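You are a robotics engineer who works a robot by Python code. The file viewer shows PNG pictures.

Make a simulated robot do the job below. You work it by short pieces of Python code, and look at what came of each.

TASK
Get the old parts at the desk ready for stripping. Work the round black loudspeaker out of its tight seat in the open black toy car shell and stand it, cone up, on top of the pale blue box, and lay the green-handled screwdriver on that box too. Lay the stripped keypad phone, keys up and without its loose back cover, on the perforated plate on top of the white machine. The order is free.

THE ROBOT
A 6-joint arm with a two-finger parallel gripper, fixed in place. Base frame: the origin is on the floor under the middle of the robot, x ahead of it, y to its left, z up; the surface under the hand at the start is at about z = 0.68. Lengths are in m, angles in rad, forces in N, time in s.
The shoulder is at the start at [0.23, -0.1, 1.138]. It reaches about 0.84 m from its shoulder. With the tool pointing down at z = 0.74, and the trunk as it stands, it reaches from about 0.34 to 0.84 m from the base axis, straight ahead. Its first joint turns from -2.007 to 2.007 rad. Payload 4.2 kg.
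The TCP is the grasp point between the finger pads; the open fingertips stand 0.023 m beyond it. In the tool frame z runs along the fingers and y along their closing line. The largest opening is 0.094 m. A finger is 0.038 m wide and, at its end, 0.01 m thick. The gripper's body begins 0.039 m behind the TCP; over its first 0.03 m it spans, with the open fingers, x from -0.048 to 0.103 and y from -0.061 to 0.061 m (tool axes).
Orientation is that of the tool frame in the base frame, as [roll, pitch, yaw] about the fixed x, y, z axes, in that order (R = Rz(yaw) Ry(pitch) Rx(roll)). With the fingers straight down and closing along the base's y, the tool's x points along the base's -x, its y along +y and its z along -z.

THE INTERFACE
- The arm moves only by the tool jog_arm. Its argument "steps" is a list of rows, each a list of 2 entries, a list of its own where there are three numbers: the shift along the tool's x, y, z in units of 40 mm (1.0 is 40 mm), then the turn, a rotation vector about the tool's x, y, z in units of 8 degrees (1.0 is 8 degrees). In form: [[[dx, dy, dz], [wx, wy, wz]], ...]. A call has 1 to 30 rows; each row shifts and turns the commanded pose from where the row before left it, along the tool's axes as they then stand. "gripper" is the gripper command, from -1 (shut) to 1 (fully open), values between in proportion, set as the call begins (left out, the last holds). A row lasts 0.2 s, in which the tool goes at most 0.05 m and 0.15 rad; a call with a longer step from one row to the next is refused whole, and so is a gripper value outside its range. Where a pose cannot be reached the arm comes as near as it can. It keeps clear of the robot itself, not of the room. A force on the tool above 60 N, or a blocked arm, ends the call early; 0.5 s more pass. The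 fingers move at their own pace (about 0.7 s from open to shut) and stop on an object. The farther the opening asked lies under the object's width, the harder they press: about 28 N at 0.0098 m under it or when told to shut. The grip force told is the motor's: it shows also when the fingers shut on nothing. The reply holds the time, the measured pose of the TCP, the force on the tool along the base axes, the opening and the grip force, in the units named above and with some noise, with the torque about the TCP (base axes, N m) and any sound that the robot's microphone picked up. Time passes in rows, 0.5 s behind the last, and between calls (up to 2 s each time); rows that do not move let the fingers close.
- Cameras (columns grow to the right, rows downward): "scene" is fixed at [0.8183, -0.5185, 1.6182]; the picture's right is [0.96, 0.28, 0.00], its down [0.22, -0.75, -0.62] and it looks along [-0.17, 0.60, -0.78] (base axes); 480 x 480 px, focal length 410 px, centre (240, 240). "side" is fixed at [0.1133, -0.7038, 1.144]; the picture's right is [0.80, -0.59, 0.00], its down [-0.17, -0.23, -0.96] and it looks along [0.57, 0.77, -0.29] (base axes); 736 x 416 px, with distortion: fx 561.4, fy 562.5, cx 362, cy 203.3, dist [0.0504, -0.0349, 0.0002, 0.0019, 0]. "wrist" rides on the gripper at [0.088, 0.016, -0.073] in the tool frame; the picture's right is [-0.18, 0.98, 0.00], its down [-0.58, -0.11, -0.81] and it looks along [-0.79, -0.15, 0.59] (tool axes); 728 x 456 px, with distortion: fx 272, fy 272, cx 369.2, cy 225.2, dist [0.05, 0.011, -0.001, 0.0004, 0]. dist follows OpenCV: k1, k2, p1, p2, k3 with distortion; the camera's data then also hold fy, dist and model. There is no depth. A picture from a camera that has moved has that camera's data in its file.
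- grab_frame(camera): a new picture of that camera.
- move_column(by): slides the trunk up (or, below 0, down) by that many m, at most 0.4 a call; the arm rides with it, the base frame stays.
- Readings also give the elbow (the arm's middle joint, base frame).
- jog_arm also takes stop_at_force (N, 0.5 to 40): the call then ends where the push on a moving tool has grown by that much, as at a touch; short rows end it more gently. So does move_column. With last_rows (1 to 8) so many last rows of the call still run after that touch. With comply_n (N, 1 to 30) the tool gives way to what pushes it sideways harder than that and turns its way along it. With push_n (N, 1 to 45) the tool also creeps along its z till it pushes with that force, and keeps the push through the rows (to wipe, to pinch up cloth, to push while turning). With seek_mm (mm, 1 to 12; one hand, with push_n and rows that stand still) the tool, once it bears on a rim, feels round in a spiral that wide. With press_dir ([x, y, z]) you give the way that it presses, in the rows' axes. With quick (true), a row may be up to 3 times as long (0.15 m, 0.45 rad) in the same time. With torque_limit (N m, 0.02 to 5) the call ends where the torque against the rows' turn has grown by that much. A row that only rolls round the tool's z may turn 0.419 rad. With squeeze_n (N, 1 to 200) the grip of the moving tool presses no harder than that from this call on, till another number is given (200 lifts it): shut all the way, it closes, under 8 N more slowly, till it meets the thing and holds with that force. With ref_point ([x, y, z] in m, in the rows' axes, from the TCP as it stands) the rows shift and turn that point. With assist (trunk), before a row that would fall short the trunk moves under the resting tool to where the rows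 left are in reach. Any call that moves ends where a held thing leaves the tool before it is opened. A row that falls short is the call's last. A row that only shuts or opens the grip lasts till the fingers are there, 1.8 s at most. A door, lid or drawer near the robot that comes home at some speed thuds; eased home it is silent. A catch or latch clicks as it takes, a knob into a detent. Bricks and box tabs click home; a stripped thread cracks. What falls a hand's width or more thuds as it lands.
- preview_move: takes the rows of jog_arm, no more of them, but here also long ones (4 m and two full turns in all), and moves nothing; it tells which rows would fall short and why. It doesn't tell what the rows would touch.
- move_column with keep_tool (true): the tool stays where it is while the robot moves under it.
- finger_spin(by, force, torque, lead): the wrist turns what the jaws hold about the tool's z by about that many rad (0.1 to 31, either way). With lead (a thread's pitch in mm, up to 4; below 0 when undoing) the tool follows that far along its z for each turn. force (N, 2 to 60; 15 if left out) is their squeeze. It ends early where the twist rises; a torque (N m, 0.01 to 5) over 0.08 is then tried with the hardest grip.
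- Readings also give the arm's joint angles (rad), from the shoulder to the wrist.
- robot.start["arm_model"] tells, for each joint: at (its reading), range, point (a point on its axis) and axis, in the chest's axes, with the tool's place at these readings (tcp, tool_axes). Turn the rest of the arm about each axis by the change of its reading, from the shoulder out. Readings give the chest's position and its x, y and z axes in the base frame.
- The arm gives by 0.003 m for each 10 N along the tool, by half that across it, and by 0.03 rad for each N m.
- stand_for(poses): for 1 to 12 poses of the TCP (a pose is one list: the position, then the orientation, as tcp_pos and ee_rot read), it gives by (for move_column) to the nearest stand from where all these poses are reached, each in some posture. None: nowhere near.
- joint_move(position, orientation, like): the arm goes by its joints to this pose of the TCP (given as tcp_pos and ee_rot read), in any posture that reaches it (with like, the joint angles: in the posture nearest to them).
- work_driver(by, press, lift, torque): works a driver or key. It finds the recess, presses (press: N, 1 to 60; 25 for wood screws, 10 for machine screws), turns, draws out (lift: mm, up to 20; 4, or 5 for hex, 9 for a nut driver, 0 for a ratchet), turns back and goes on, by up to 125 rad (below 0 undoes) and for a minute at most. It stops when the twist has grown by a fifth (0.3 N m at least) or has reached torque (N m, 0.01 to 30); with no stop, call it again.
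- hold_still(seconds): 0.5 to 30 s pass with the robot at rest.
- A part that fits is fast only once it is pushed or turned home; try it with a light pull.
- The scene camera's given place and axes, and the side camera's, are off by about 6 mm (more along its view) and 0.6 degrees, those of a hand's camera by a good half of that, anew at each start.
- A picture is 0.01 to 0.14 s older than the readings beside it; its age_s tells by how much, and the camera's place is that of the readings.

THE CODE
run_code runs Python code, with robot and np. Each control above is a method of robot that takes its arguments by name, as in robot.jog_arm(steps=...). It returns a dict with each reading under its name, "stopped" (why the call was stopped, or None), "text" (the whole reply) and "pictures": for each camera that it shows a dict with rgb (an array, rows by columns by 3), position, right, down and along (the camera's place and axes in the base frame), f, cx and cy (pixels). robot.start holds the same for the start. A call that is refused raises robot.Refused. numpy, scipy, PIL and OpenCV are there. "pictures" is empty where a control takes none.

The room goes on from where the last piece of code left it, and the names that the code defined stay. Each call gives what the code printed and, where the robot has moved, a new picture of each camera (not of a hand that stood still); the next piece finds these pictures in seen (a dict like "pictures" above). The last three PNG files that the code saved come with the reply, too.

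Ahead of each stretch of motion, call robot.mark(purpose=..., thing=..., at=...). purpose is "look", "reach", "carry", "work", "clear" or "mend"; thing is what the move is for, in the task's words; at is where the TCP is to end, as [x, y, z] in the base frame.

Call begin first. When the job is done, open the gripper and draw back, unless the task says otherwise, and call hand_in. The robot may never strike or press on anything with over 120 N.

Request:
begin()

```text
The code runs in /workdir/runs/start0.
time: 0.0
tcp_pos: [0.491, 0.1116, 1.1081]
ee_rot: [3.139, 0.0, 3.141]
force: [-0.5, -0.4, 0.1]
wrist_torque: [-0.01, -0.01, 0.0]
finger_gap: 0.0939
grasp_force: 0.1
joint angles: [-0.682, 0.154, 0.0, 2.201, 0.0, 0.787, 0.682]
elbow: [0.2974, -0.0418, 1.4788]
trunk travel left (down, up): [-0.733, 0.257]
chest position: [0.2298, -0.0004, 1.1375]
chest axes: [[1.0, -0.0002, 0.0], [0.0002, 1.0, 0.0], [0.0, 0.0, 1.0]]
at 0 s; pictures: scene, wrist, side
```

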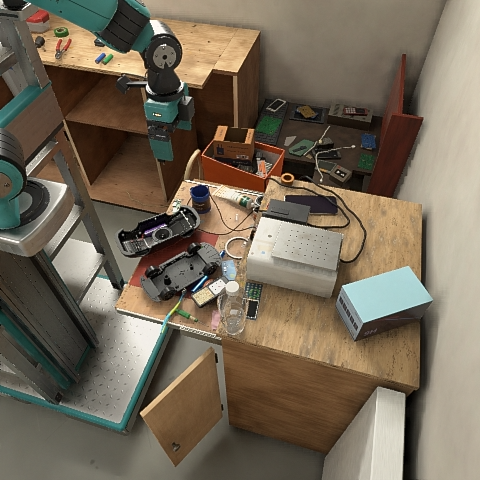

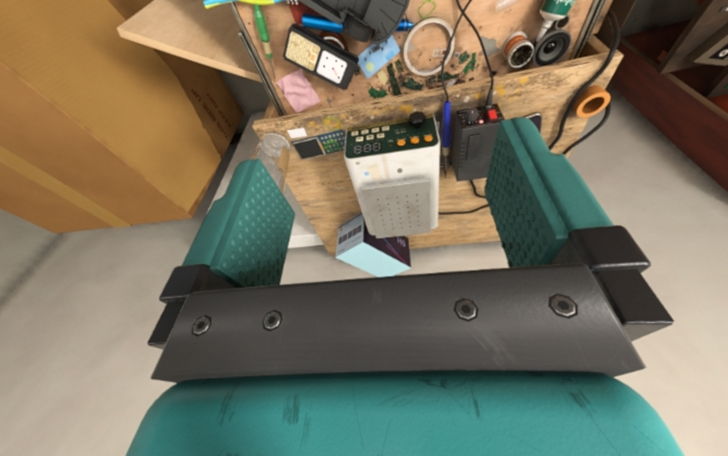

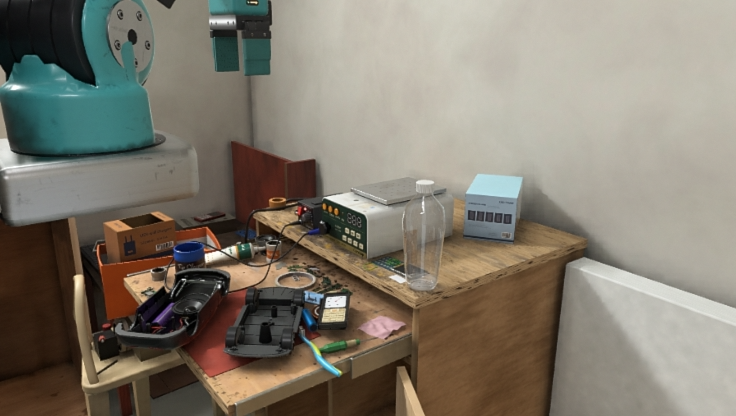

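```python
from PIL import Image
import cv2, json
S=robot.start
print({k:(v if k not in('pictures',) else None) for k,v in S.items()})
for k,p in S['pictures'].items():
    print(k,{a:b for a,b in p.items() if a!='rgb'})
def crop(p,box,s,name):
    im=Image.fromarray(p['rgb'] if isinstance(p,dict) else p).crop(box)
    im=im.resize((im.width*s,im.height*s),Image.LANCZOS); im.save(name)
crop(S['pictures']['scene'],(105,170,295,350),6,'a.png')
crop(S['pictures']['side'],(100,220,460,400),4,'b.png')
crop(S['pictures']['wrist'],(200,0,620,290),3,'c.png')
```

```text
{'stopped': None, 'text': 'time: 0.0\ntcp_pos: [0.491, 0.1116, 1.1081]\nee_rot: [3.139, 0.0, 3.141]\nforce: [-0.5, -0.4, 0.1]\nwrist_torque: [-0.01, -0.01, 0.0]\nfinger_gap: 0.0939\ngrasp_force: 0.1\njoint angles: [-0.682, 0.154, 0.0, 2.201, 0.0, 0.787, 0.682]\nelbow: [0.2974, -0.0418, 1.4788]\ntrunk travel left (down, up): [-0.733, 0.257]\nchest position: [0.2298, -0.0004, 1.1375]\nchest axes: [[1.0, -0.0002, 0.0], [0.0002, 1.0, 0.0], [0.0, 0.0, 1.0]]', 'time': 0.0, 'tcp_pos': [0.491, 0.1116, 1.1081], 'ee_rot': [3.139, 0.0, 3.141], 'force': [-0.5, -0.4, 0.1], 'wrist_torque': [-0.01, -0.01, 0.0], 'finger_gap': 0.0939, 'grasp_force': 0.1, 'joint angles': [-0.682, 0.154, 0.0, 2.201, 0.0, 0.787, 0.682], 'elbow': [0.2974, -0.0418, 1.4788], 'trunk travel left (down, up)': [-0.733, 0.257], 'chest position': [0.2298, -0.0004, 1.1375], 'chest axes': [[1.0, -0.0002, 0.0], [0.0002, 1.0, 0.0], [0.0, 0.0, 1.0]], 'pictures': None, 'arm_model': {'at': [-0.68242, 0.15429, 0.0, 2.20086, 0.0, 0.78645, 0.6826], 'range': [[-1.95477, 1.95477], [-0.31416, 2.70526], [0.0, 0.0], [0.03491, 2.56563], [-1.46608, 1.46608], [-2.00713, 2.00713], [-3.00197, 3.00197]], 'point': [[0.0, -0.1, -0.0999], [0.0, -0.1, 0.0001], [0.0125, -0.0898, 0.1038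], [0.0696, -0.0433, 0.3401], [0.2183, 0.0775, 0.2006], [0.2601, 0.1114, 0.1469], [0.2601, 0.1114, 0.0769]], 'axis': [[0.0, 0.0, -1.0], [-0.6307, 0.776, 0.0], [0.0, 0.0, 0.0], [-0.6307, 0.776, 0.0], [-0.5481, -0.4455, -0.7079], [-0.6307, 0.776, 0.0], [0.0, 0.0, -1.0]], 'slides': [False, False, False, False, False, False, False], 'tcp': [0.2601, 0.1114, -0.0301], 'tool_axes': [[-1.0, 0.0001, 0.0], [0.0001, 1.0, 0.0], [0.0, 0.0, -1.0]]}}
scene {'position': array([ 0.8183, -0.5185,  1.6182]), 'right': array([0.9613, 0.2756, 0.    ]), 'down': array([ 0.2153, -0.7512, -0.624 ]), 'along': array([-0.172 ,  0.5998, -0.7814]), 'f': 409.5, 'cx': 240.0, 'cy': 240.0, 'age_s': 0.053}
wrist {'position': array([0.402 , 0.1269, 1.1799]), 'right': array([ 1.855e-01,  9.826e-01, -4.000e-04]), 'down': array([ 0.581 , -0.1094,  0.8065]), 'along': array([ 0.7924, -0.1498, -0.5913]), 'f': 272.0, 'cx': 369.2, 'cy': 225.2, 'fy': 272.0, 'dist': array([ 0.05  ,  0.011 , -0.001 ,  0.0004,  0.    ]), 'model': 'radial', 'age_s': 0.024}
side {'position': array([ 0.1133, -0.7038,  1.144 ]), 'right': array([ 0.8041, -0.5945,  0.    ]), 'down': array([-0.17  , -0.2299, -0.9583]), 'along': array([ 0.5697,  0.7706, -0.2859]), 'f': 561.4, 'cx': 362.0, 'cy': 203.3, 'fy': 562.5, 'dist': array([ 0.0504, -0.0349,  0.0002,  0.0019,  0.    ]), 'model': 'radial', 'age_s': 0.044}
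at 0 s; pictures: a.png, b.png, c.png
```

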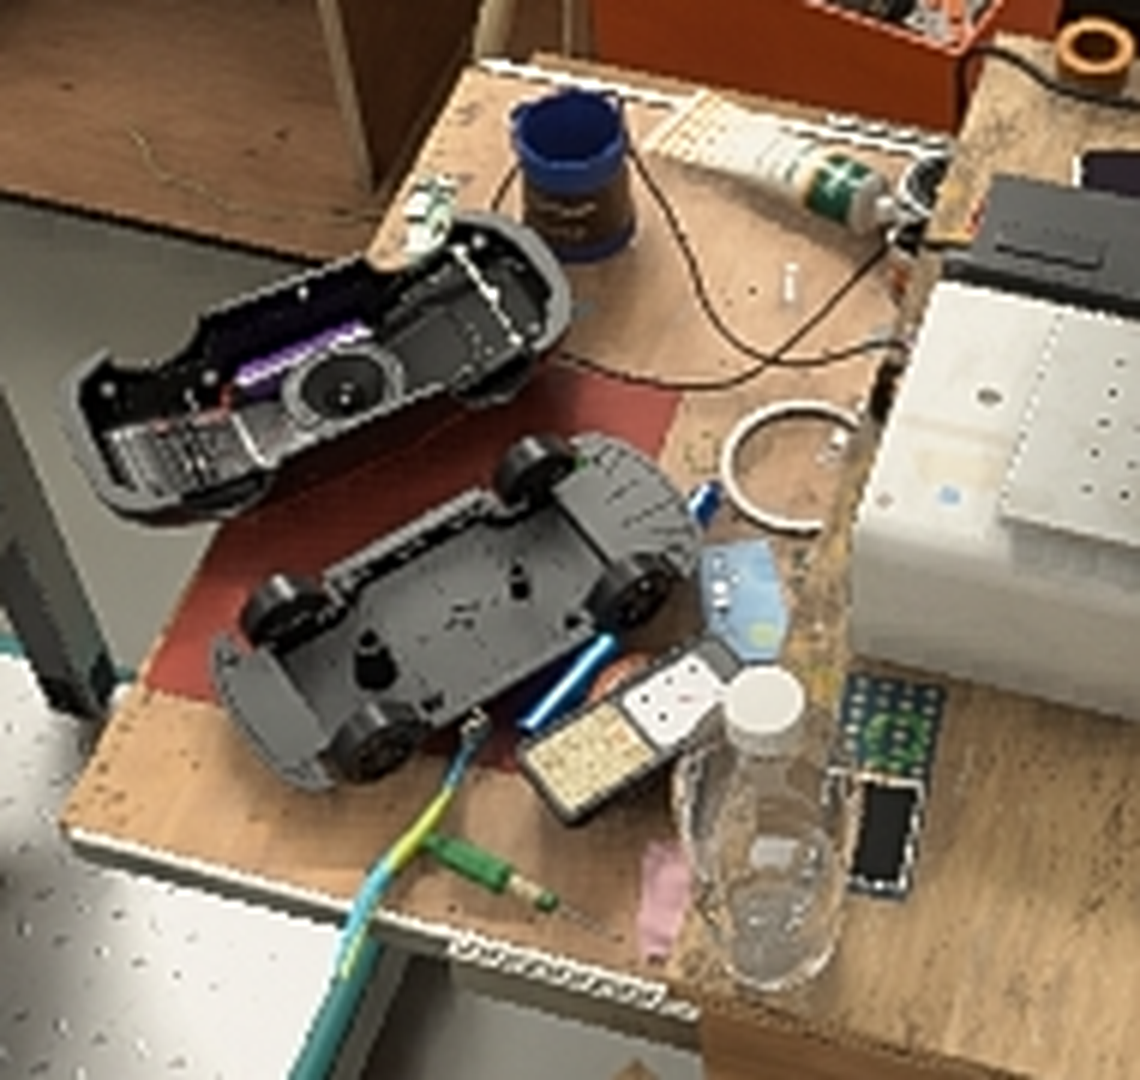

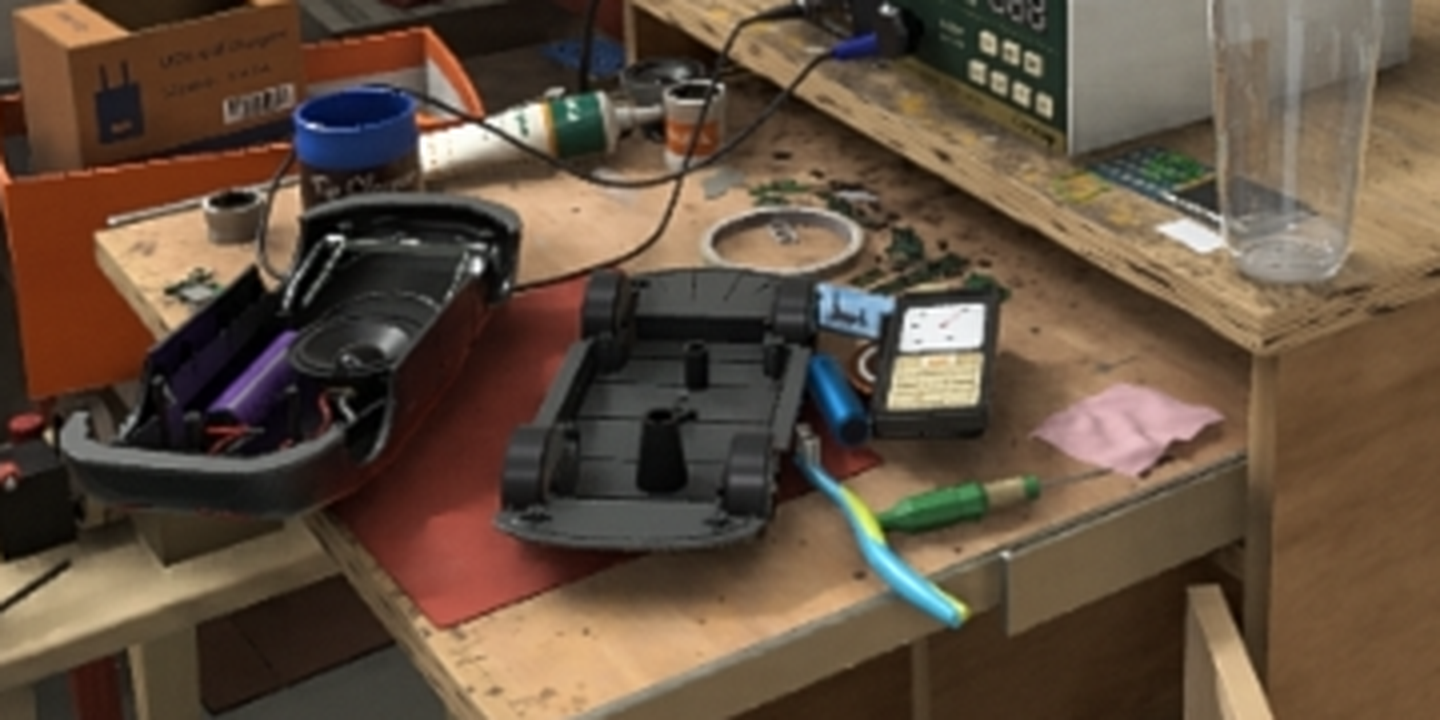

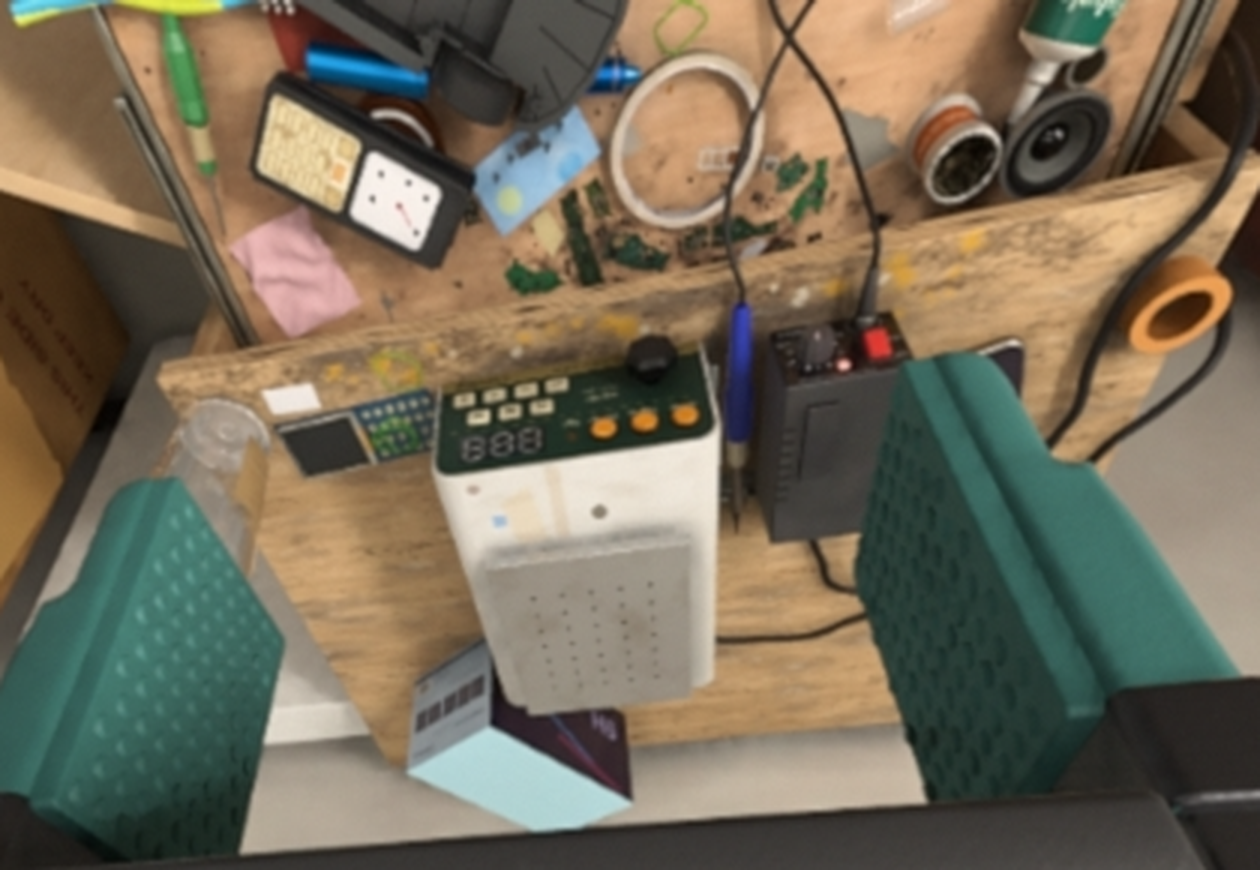

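```python
from scipy.spatial.transform import Rotation as Rot
def avg(cam,n=8):
    ps=[robot.grab_frame(camera=cam)['pictures'][cam] for i in range(n)]
    p=dict(ps[-1]); p['rgb']=np.mean([q['rgb'].astype(float) for q in ps],0).round().astype(np.uint8)
    return p
def K(p): return np.array([[p['f'],0,p['cx']],[0,p.get('fy',p['f']),p['cy']],[0,0,1.]])
def D(p): return np.array(p.get('dist',np.zeros(5)),float)
def RM(p): return np.array([p['right'],p['down'],p['along']],float)
def ray(p,u,v):
    x=cv2.undistortPoints(np.array([[[u,v]]],float),K(p),D(p))[0,0]
    d=RM(p).T@np.array([x[0],x[1],1]); return np.array(p['position'],float),d/np.linalg.norm(d)
def atz(p,u,v,z):
    o,d=ray(p,u,v); return o+d*(z-o[2])/d[2]
def proj(p,X):
    X=np.atleast_2d(np.array(X,float)); c=(X-p['position'])@RM(p).T
    return cv2.projectPoints(c,np.zeros(3),np.zeros(3),K(p),D(p))[0][:,0]
def tri(*obs):
    A=np.zeros((3,3));b=np.zeros(3);rs=[]
    for p,u,v in obs:
        o,d=ray(p,u,v);M=np.eye(3)-np.outer(d,d);A+=M;b+=M@o;rs.append((o,M))
    X=np.linalg.solve(A,b)
    return X.round(4),[round(float(np.linalg.norm(M@(X-o))),4) for o,M in rs]
from PIL import ImageDraw
def gcrop(p,box,s,name,step=10,pts=None,gamma=1.0):
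    a=p['rgb'] if isinstance(p,dict) else p
    if gamma!=1: a=(255*(a/255.)**gamma).astype(np.uint8)
    im=Image.fromarray(a).crop(box)
    im=im.resize((im.width*s,im.height*s),Image.BICUBIC); d=ImageDraw.Draw(im)
    if step:
        for u in range((box[0]//step+1)*step,box[2],step):
            x=(u-box[0]+.5)*s; d.line([(x,0),(x,8)],fill=(255,255,0)); d.text((x+2,8),str(u),fill=(255,255,0))
        for v in range((box[1]//step+1)*step,box[3],step):
            y=(v-box[1]+.5)*s; d.line([(0,y),(8,y)],fill=(255,255,0)); d.text((10,y-4),str(v),fill=(255,255,0))
    if pts is not None:
        for u,v in pts:
            x=(u-box[0]+.5)*s;y=(v-box[1]+.5)*s; d.ellipse([x-2,y-2,x+2,y+2],fill=(255,0,255))
    im.save(name)
sc0=avg('scene',12);sd0=avg('side',12);wr0=avg('wrist',12)
gcrop(sc0,(165,255,275,340),12,'a.png',gamma=.8)
gcrop(sd0,(285,245,445,385),8,'b.png',gamma=.7)
gcrop(wr0,(235,0,405,170),7,'c.png',gamma=.8)
```

```text
at 0 s; pictures: a.png, b.png, c.png
```

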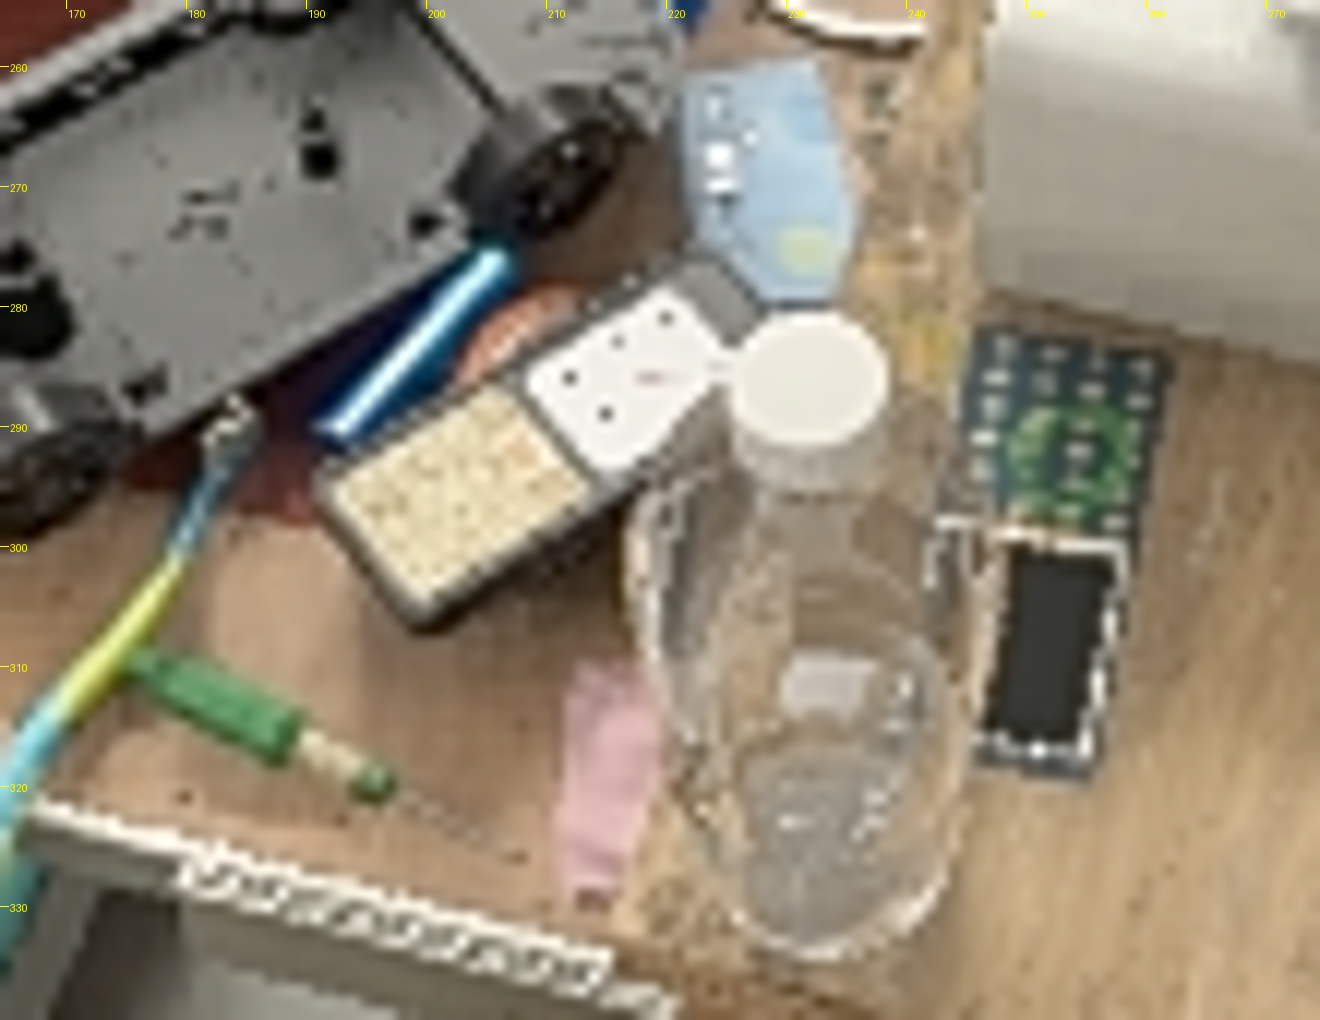

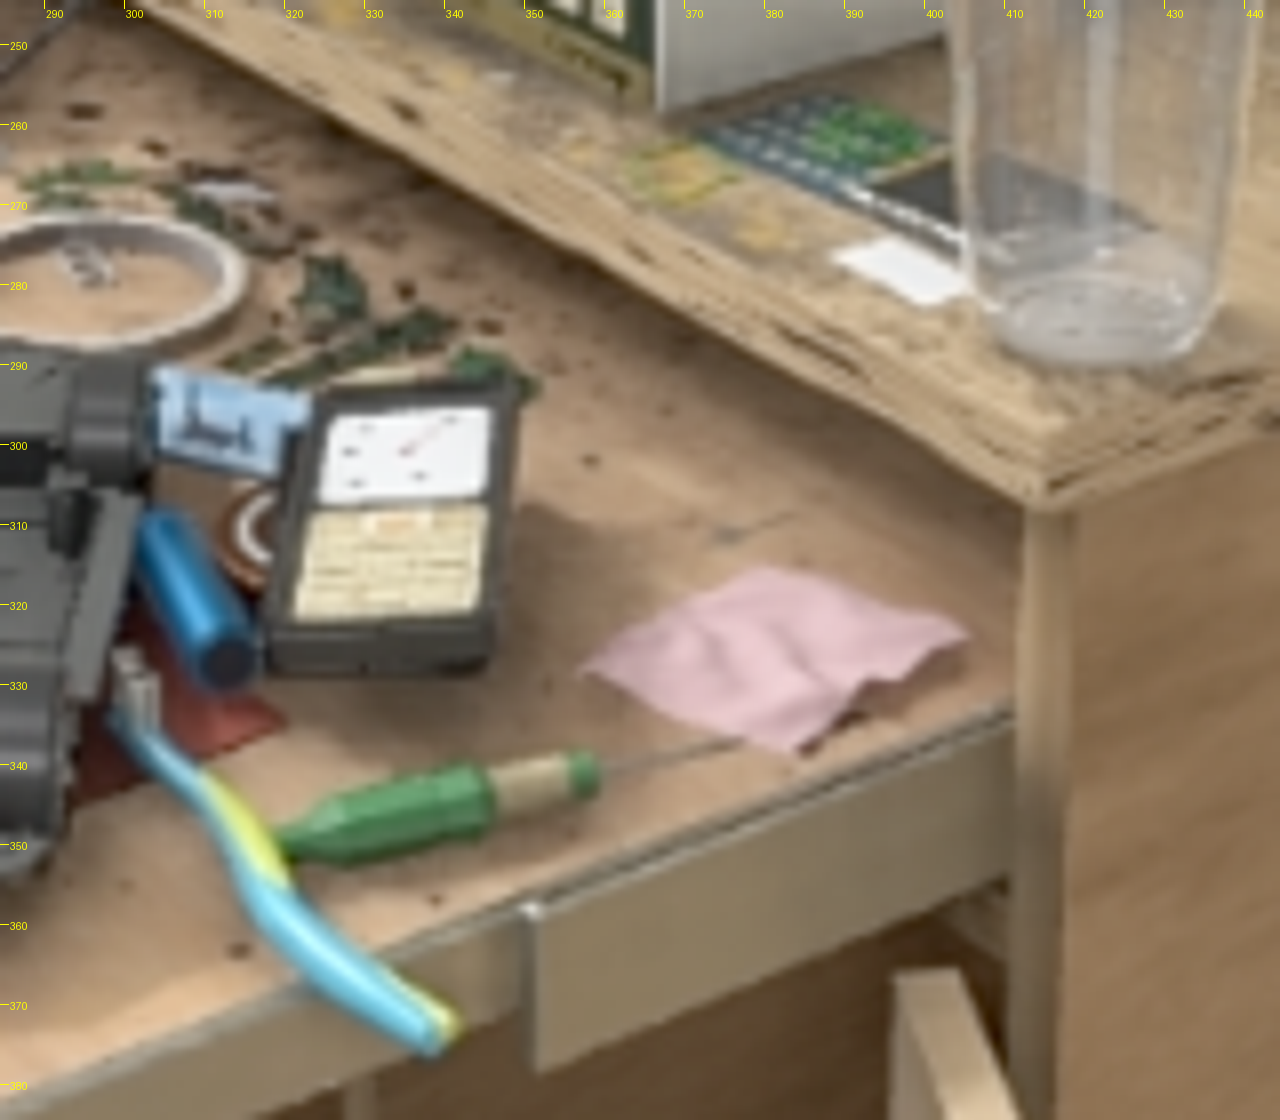

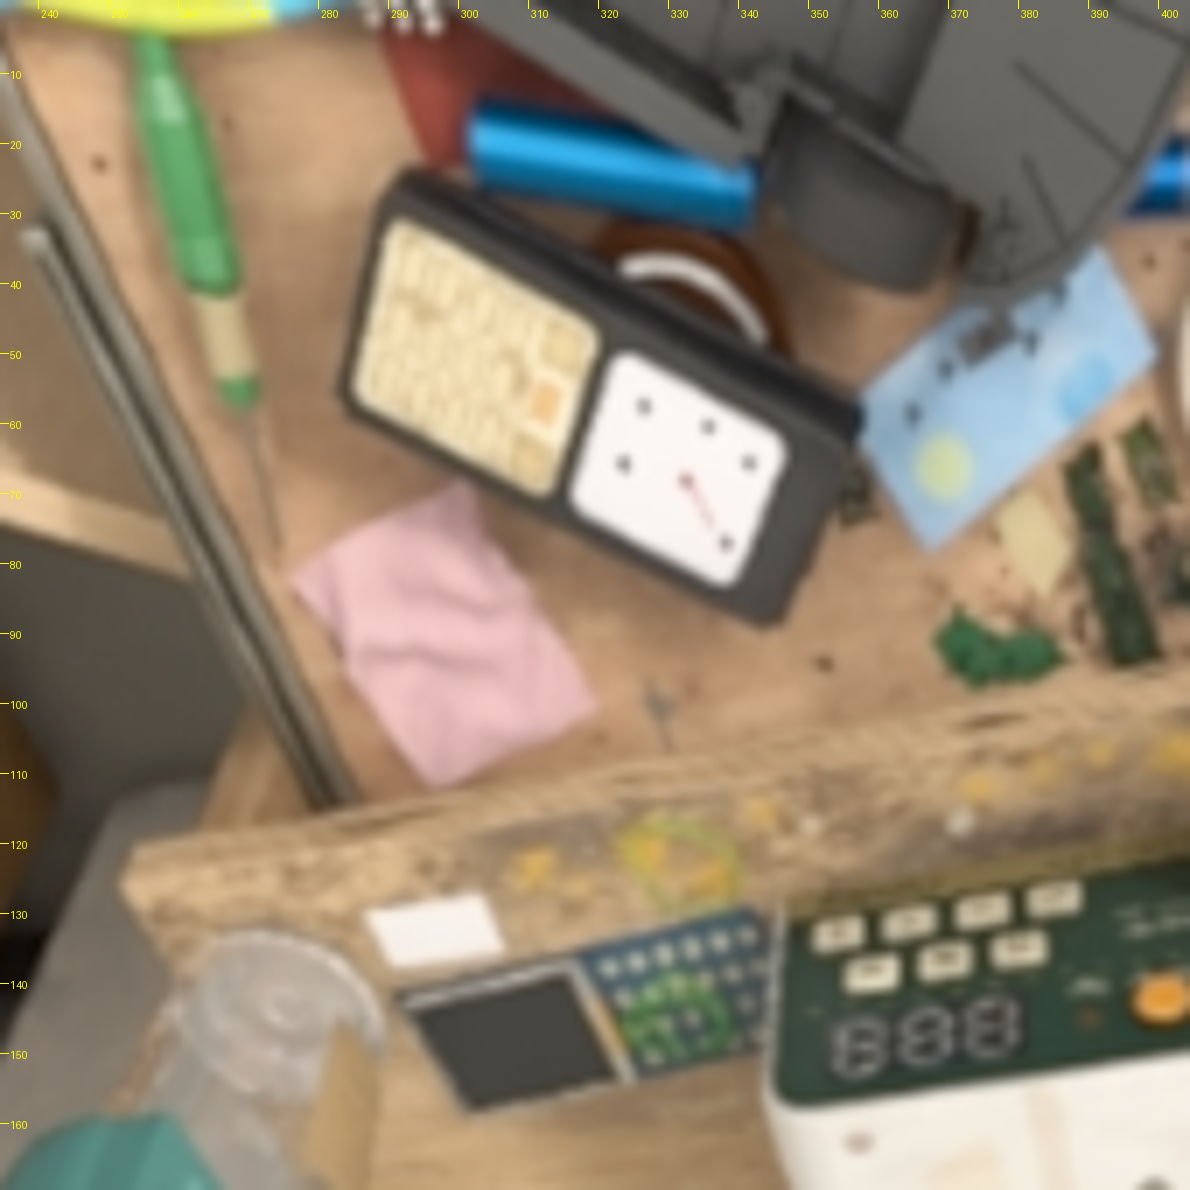

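```python
F={
'dot1':((212,286),(329,304.8),(326.5,57.5)),
'dot2':((216,283),(328.1,300.9),(335.7,60.4)),
'dot3':((220,281),(330.1,298),(341.5,65.5)),
'dot4':((215,289),(336.8,303.9),(323.6,65.8)),
'red':((218.3,286),(335.1,300.8),(332.5,68.1)),
'keyBL':((191.5,295),(321,321.8),(290.8,30.3)),
'keyBR':((199.3,305),(344.3,321.3),(284.5,56.2)),
'keyTL':((206.3,286.3),(323.7,308),(320.5,47)),
'keyTR':((214,295.3),(345.5,307.5),(313,71.2)),
'sdcap':((195.8,319.5),(357.5,341.2),(268.8,55.5)),
'sdband':((189.2,316.5),(346,343.3),(265.5,42)),
'speck':((179.9,320.8),(338.9,356.9),(248.7,22.8)),
'pinkC':((211.8,309.8),(357,328.2),(301.3,68)),
'pcbc':((245.7,281.5),(370.8,261),(345,128.5)),
}
for k,(a,b,c) in F.items():
    print(k,tri((sc0,*a),(sd0,*b),(wr0,*c)),tri((sc0,*a),(sd0,*b))[0],tri((sd0,*b),(wr0,*c))[0])
gcrop(sc0,(110,195,210,270),12,'a.png',gamma=.6)
gcrop(sd0,(105,255,245,360),9,'b.png',gamma=.55)
gcrop(sd0,(290,160,600,310),5,'c.png',gamma=1)
```

```text
dot1 (array([0.5853, 0.0219, 0.7027]), [0.0062, 0.0057, 0.0009]) [0.5851 0.0203 0.7041] [0.5827 0.0242 0.7073]
dot2 (array([0.5922, 0.0348, 0.7023]), [0.0069, 0.0062, 0.0012]) [0.5919 0.0326 0.704 ] [0.5893 0.0372 0.7073]
dot3 (array([0.6008, 0.0424, 0.7028]), [0.0061, 0.0056, 0.0009]) [0.6006 0.0408 0.7041] [0.598  0.0443 0.7074]
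dot4 (array([0.5959, 0.0141, 0.7044]), [0.0061, 0.0057, 0.0009]) [0.596  0.0128 0.7055] [0.5928 0.0161 0.7091]
red (array([0.6014, 0.0267, 0.7033]), [0.0066, 0.0061, 0.0011]) [0.6009 0.0248 0.7048] [0.5986 0.0291 0.7082]
keyBL (array([ 0.5428, -0.0188,  0.7022]), [0.006, 0.0054, 0.0011]) [ 0.5429 -0.0204  0.7038] [ 0.5405 -0.0163  0.7065]
keyBR (array([ 0.5723, -0.0422,  0.704 ]), [0.0059, 0.0055, 0.0008]) [ 0.5725 -0.0431  0.705 ] [ 0.5696 -0.0398  0.7083]
keyTL (array([0.5709, 0.0171, 0.7026]), [0.0064, 0.0057, 0.0015]) [0.5711 0.015  0.7045] [0.5681 0.0194 0.7074]
keyTR (array([ 0.6   , -0.0056,  0.705 ]), [0.0056, 0.0052, 0.0007]) [ 0.5999 -0.0066  0.706 ] [ 0.5973 -0.0035  0.7092]
sdcap (array([ 0.5738, -0.0744,  0.6839]), [0.0049, 0.0044, 0.0008]) [ 0.5735 -0.0757  0.6853] [ 0.572  -0.072   0.6872]
sdband (array([ 0.555 , -0.0704,  0.6844]), [0.0056, 0.0049, 0.0013]) [ 0.5545 -0.0725  0.6864] [ 0.5535 -0.0674  0.6879]
speck (array([ 0.5322, -0.085 ,  0.6761]), [0.006, 0.0054, 0.0014]) [ 0.5329 -0.0854  0.6768] [ 0.5294 -0.0827  0.6805]
pinkC (array([ 0.6029, -0.0324,  0.6773]), [0.0057, 0.0047, 0.0017]) [ 0.6023 -0.0353  0.68  ] [ 0.6015 -0.0295  0.6807]
pcbc (array([0.6775, 0.0282, 0.7569]), [0.0074, 0.0055, 0.0031]) [0.6758 0.0229 0.7606] [0.676  0.0319 0.7607]
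at 0 s; pictures: a.png, b.png, c.png
```

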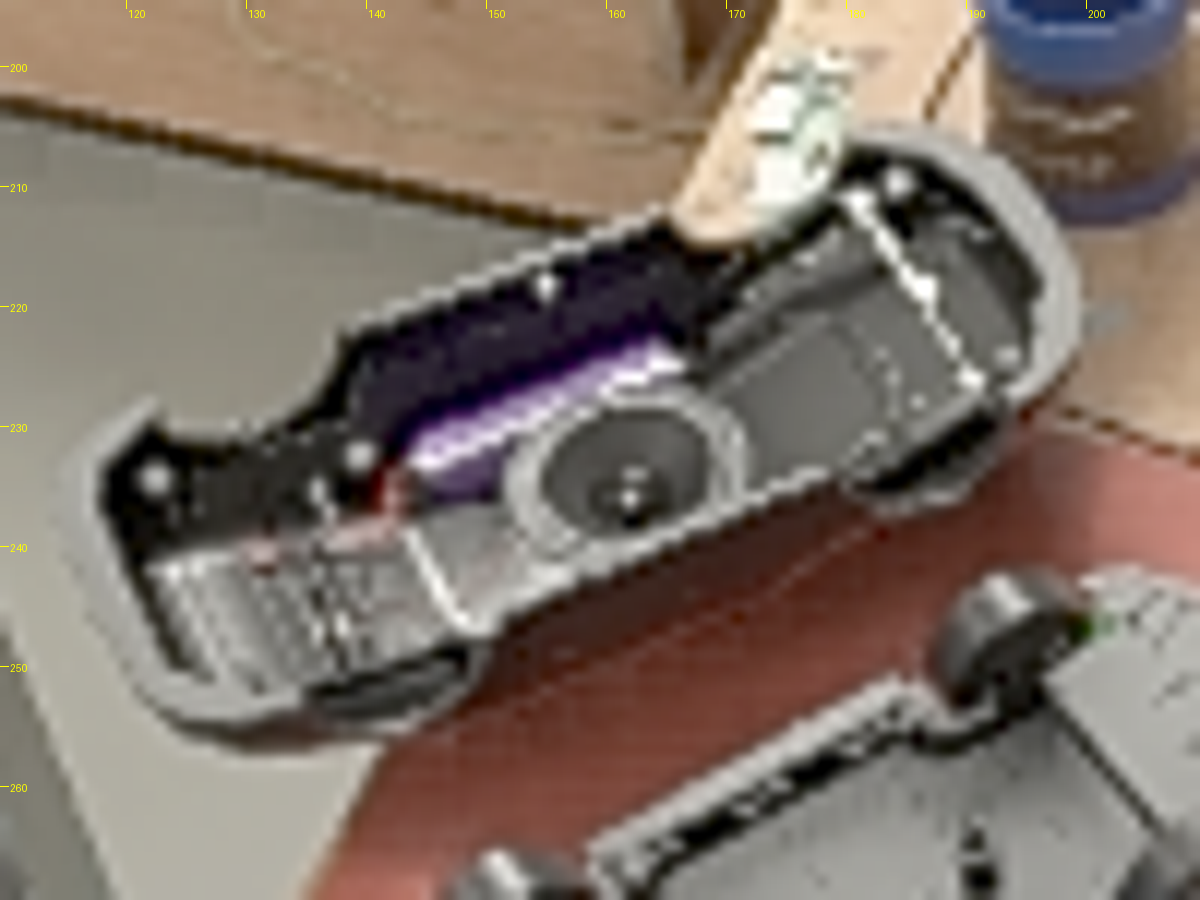

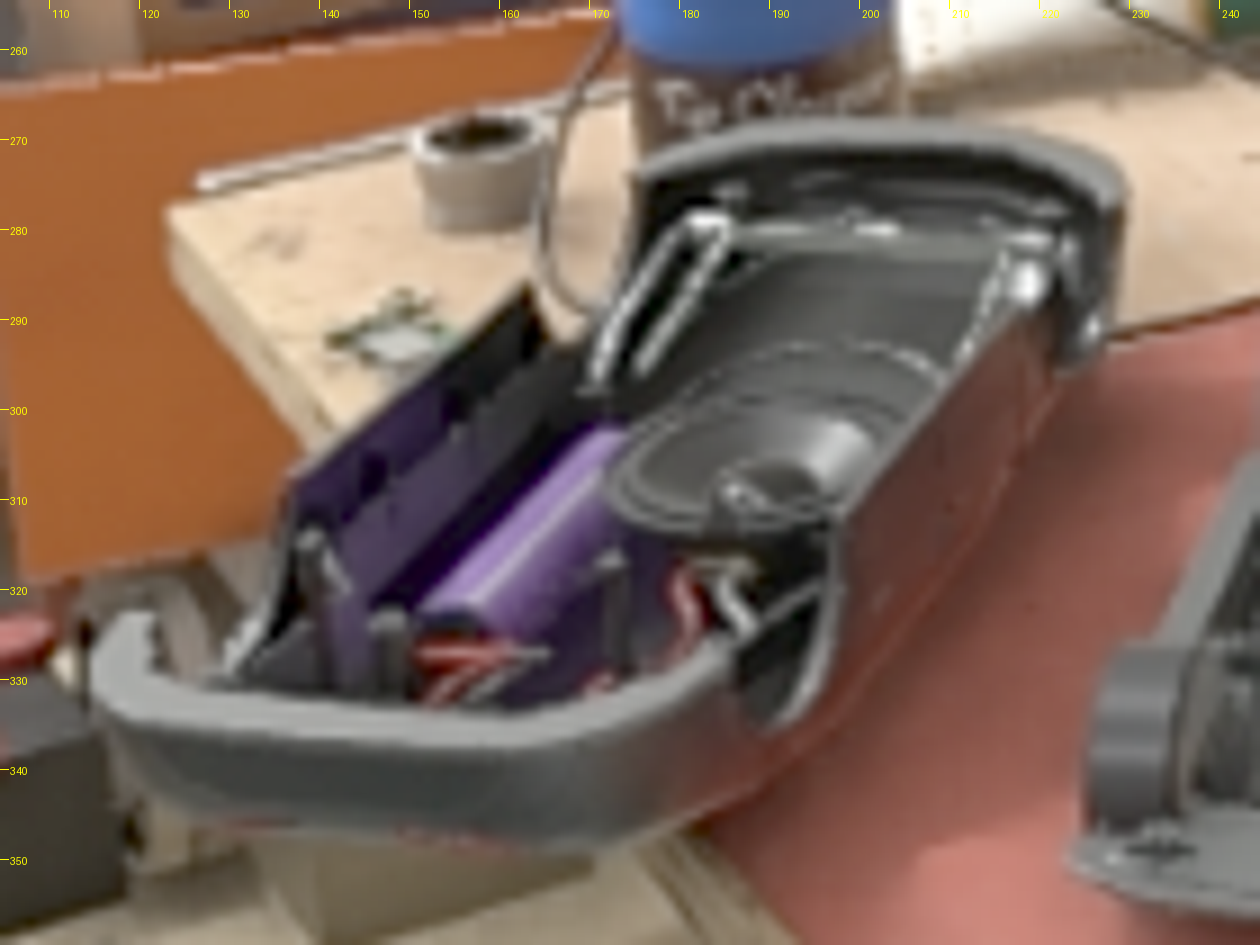

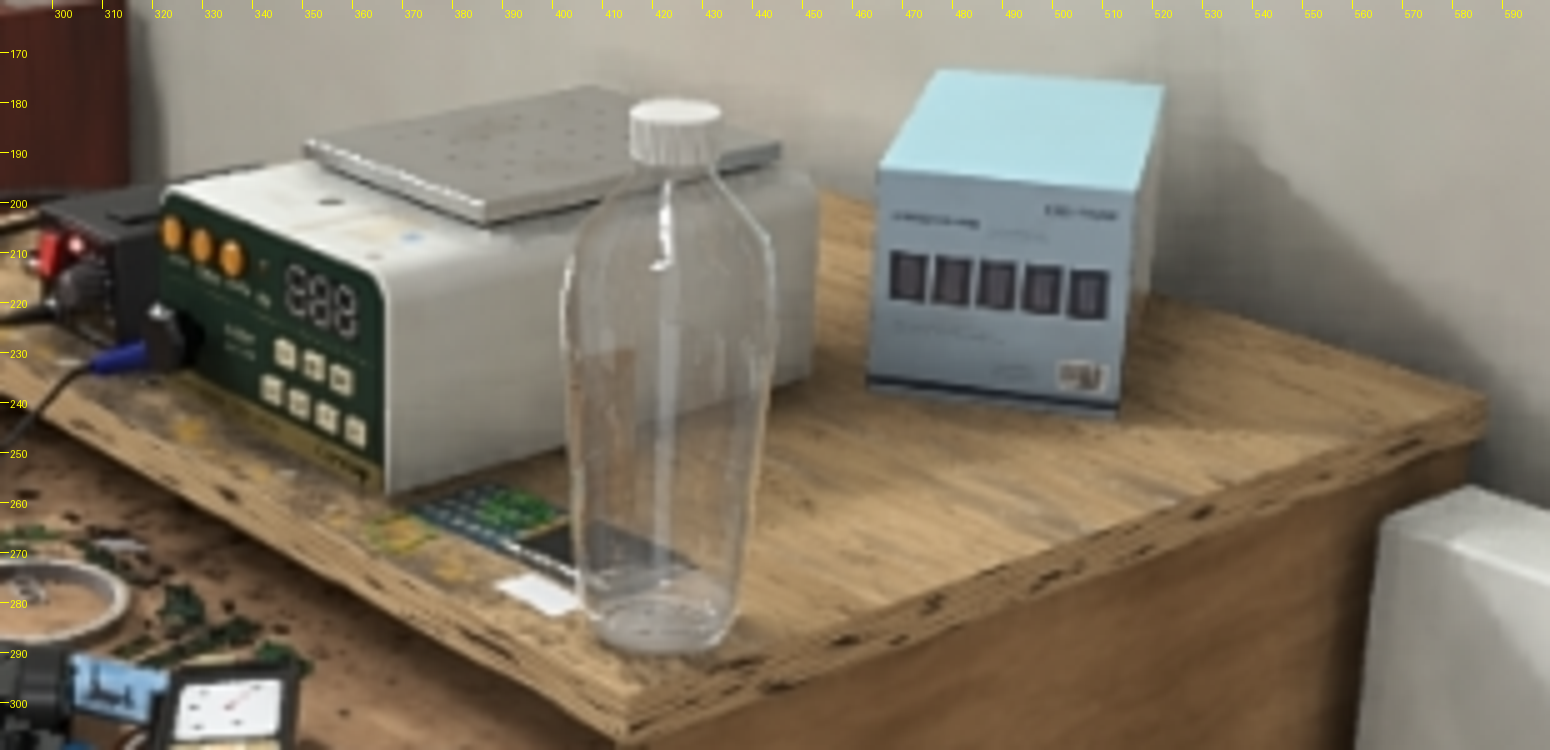

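```python
gcrop(sc0,(235,190,445,350),6,'a.png',gamma=1.2)
gcrop(wr0,(325,95,505,285),6,'b.png',gamma=1.2)
gcrop(sd0,(225,175,395,295),8,'c.png',gamma=.8)
```

```text
at 0 s; pictures: a.png, b.png, c.png
```

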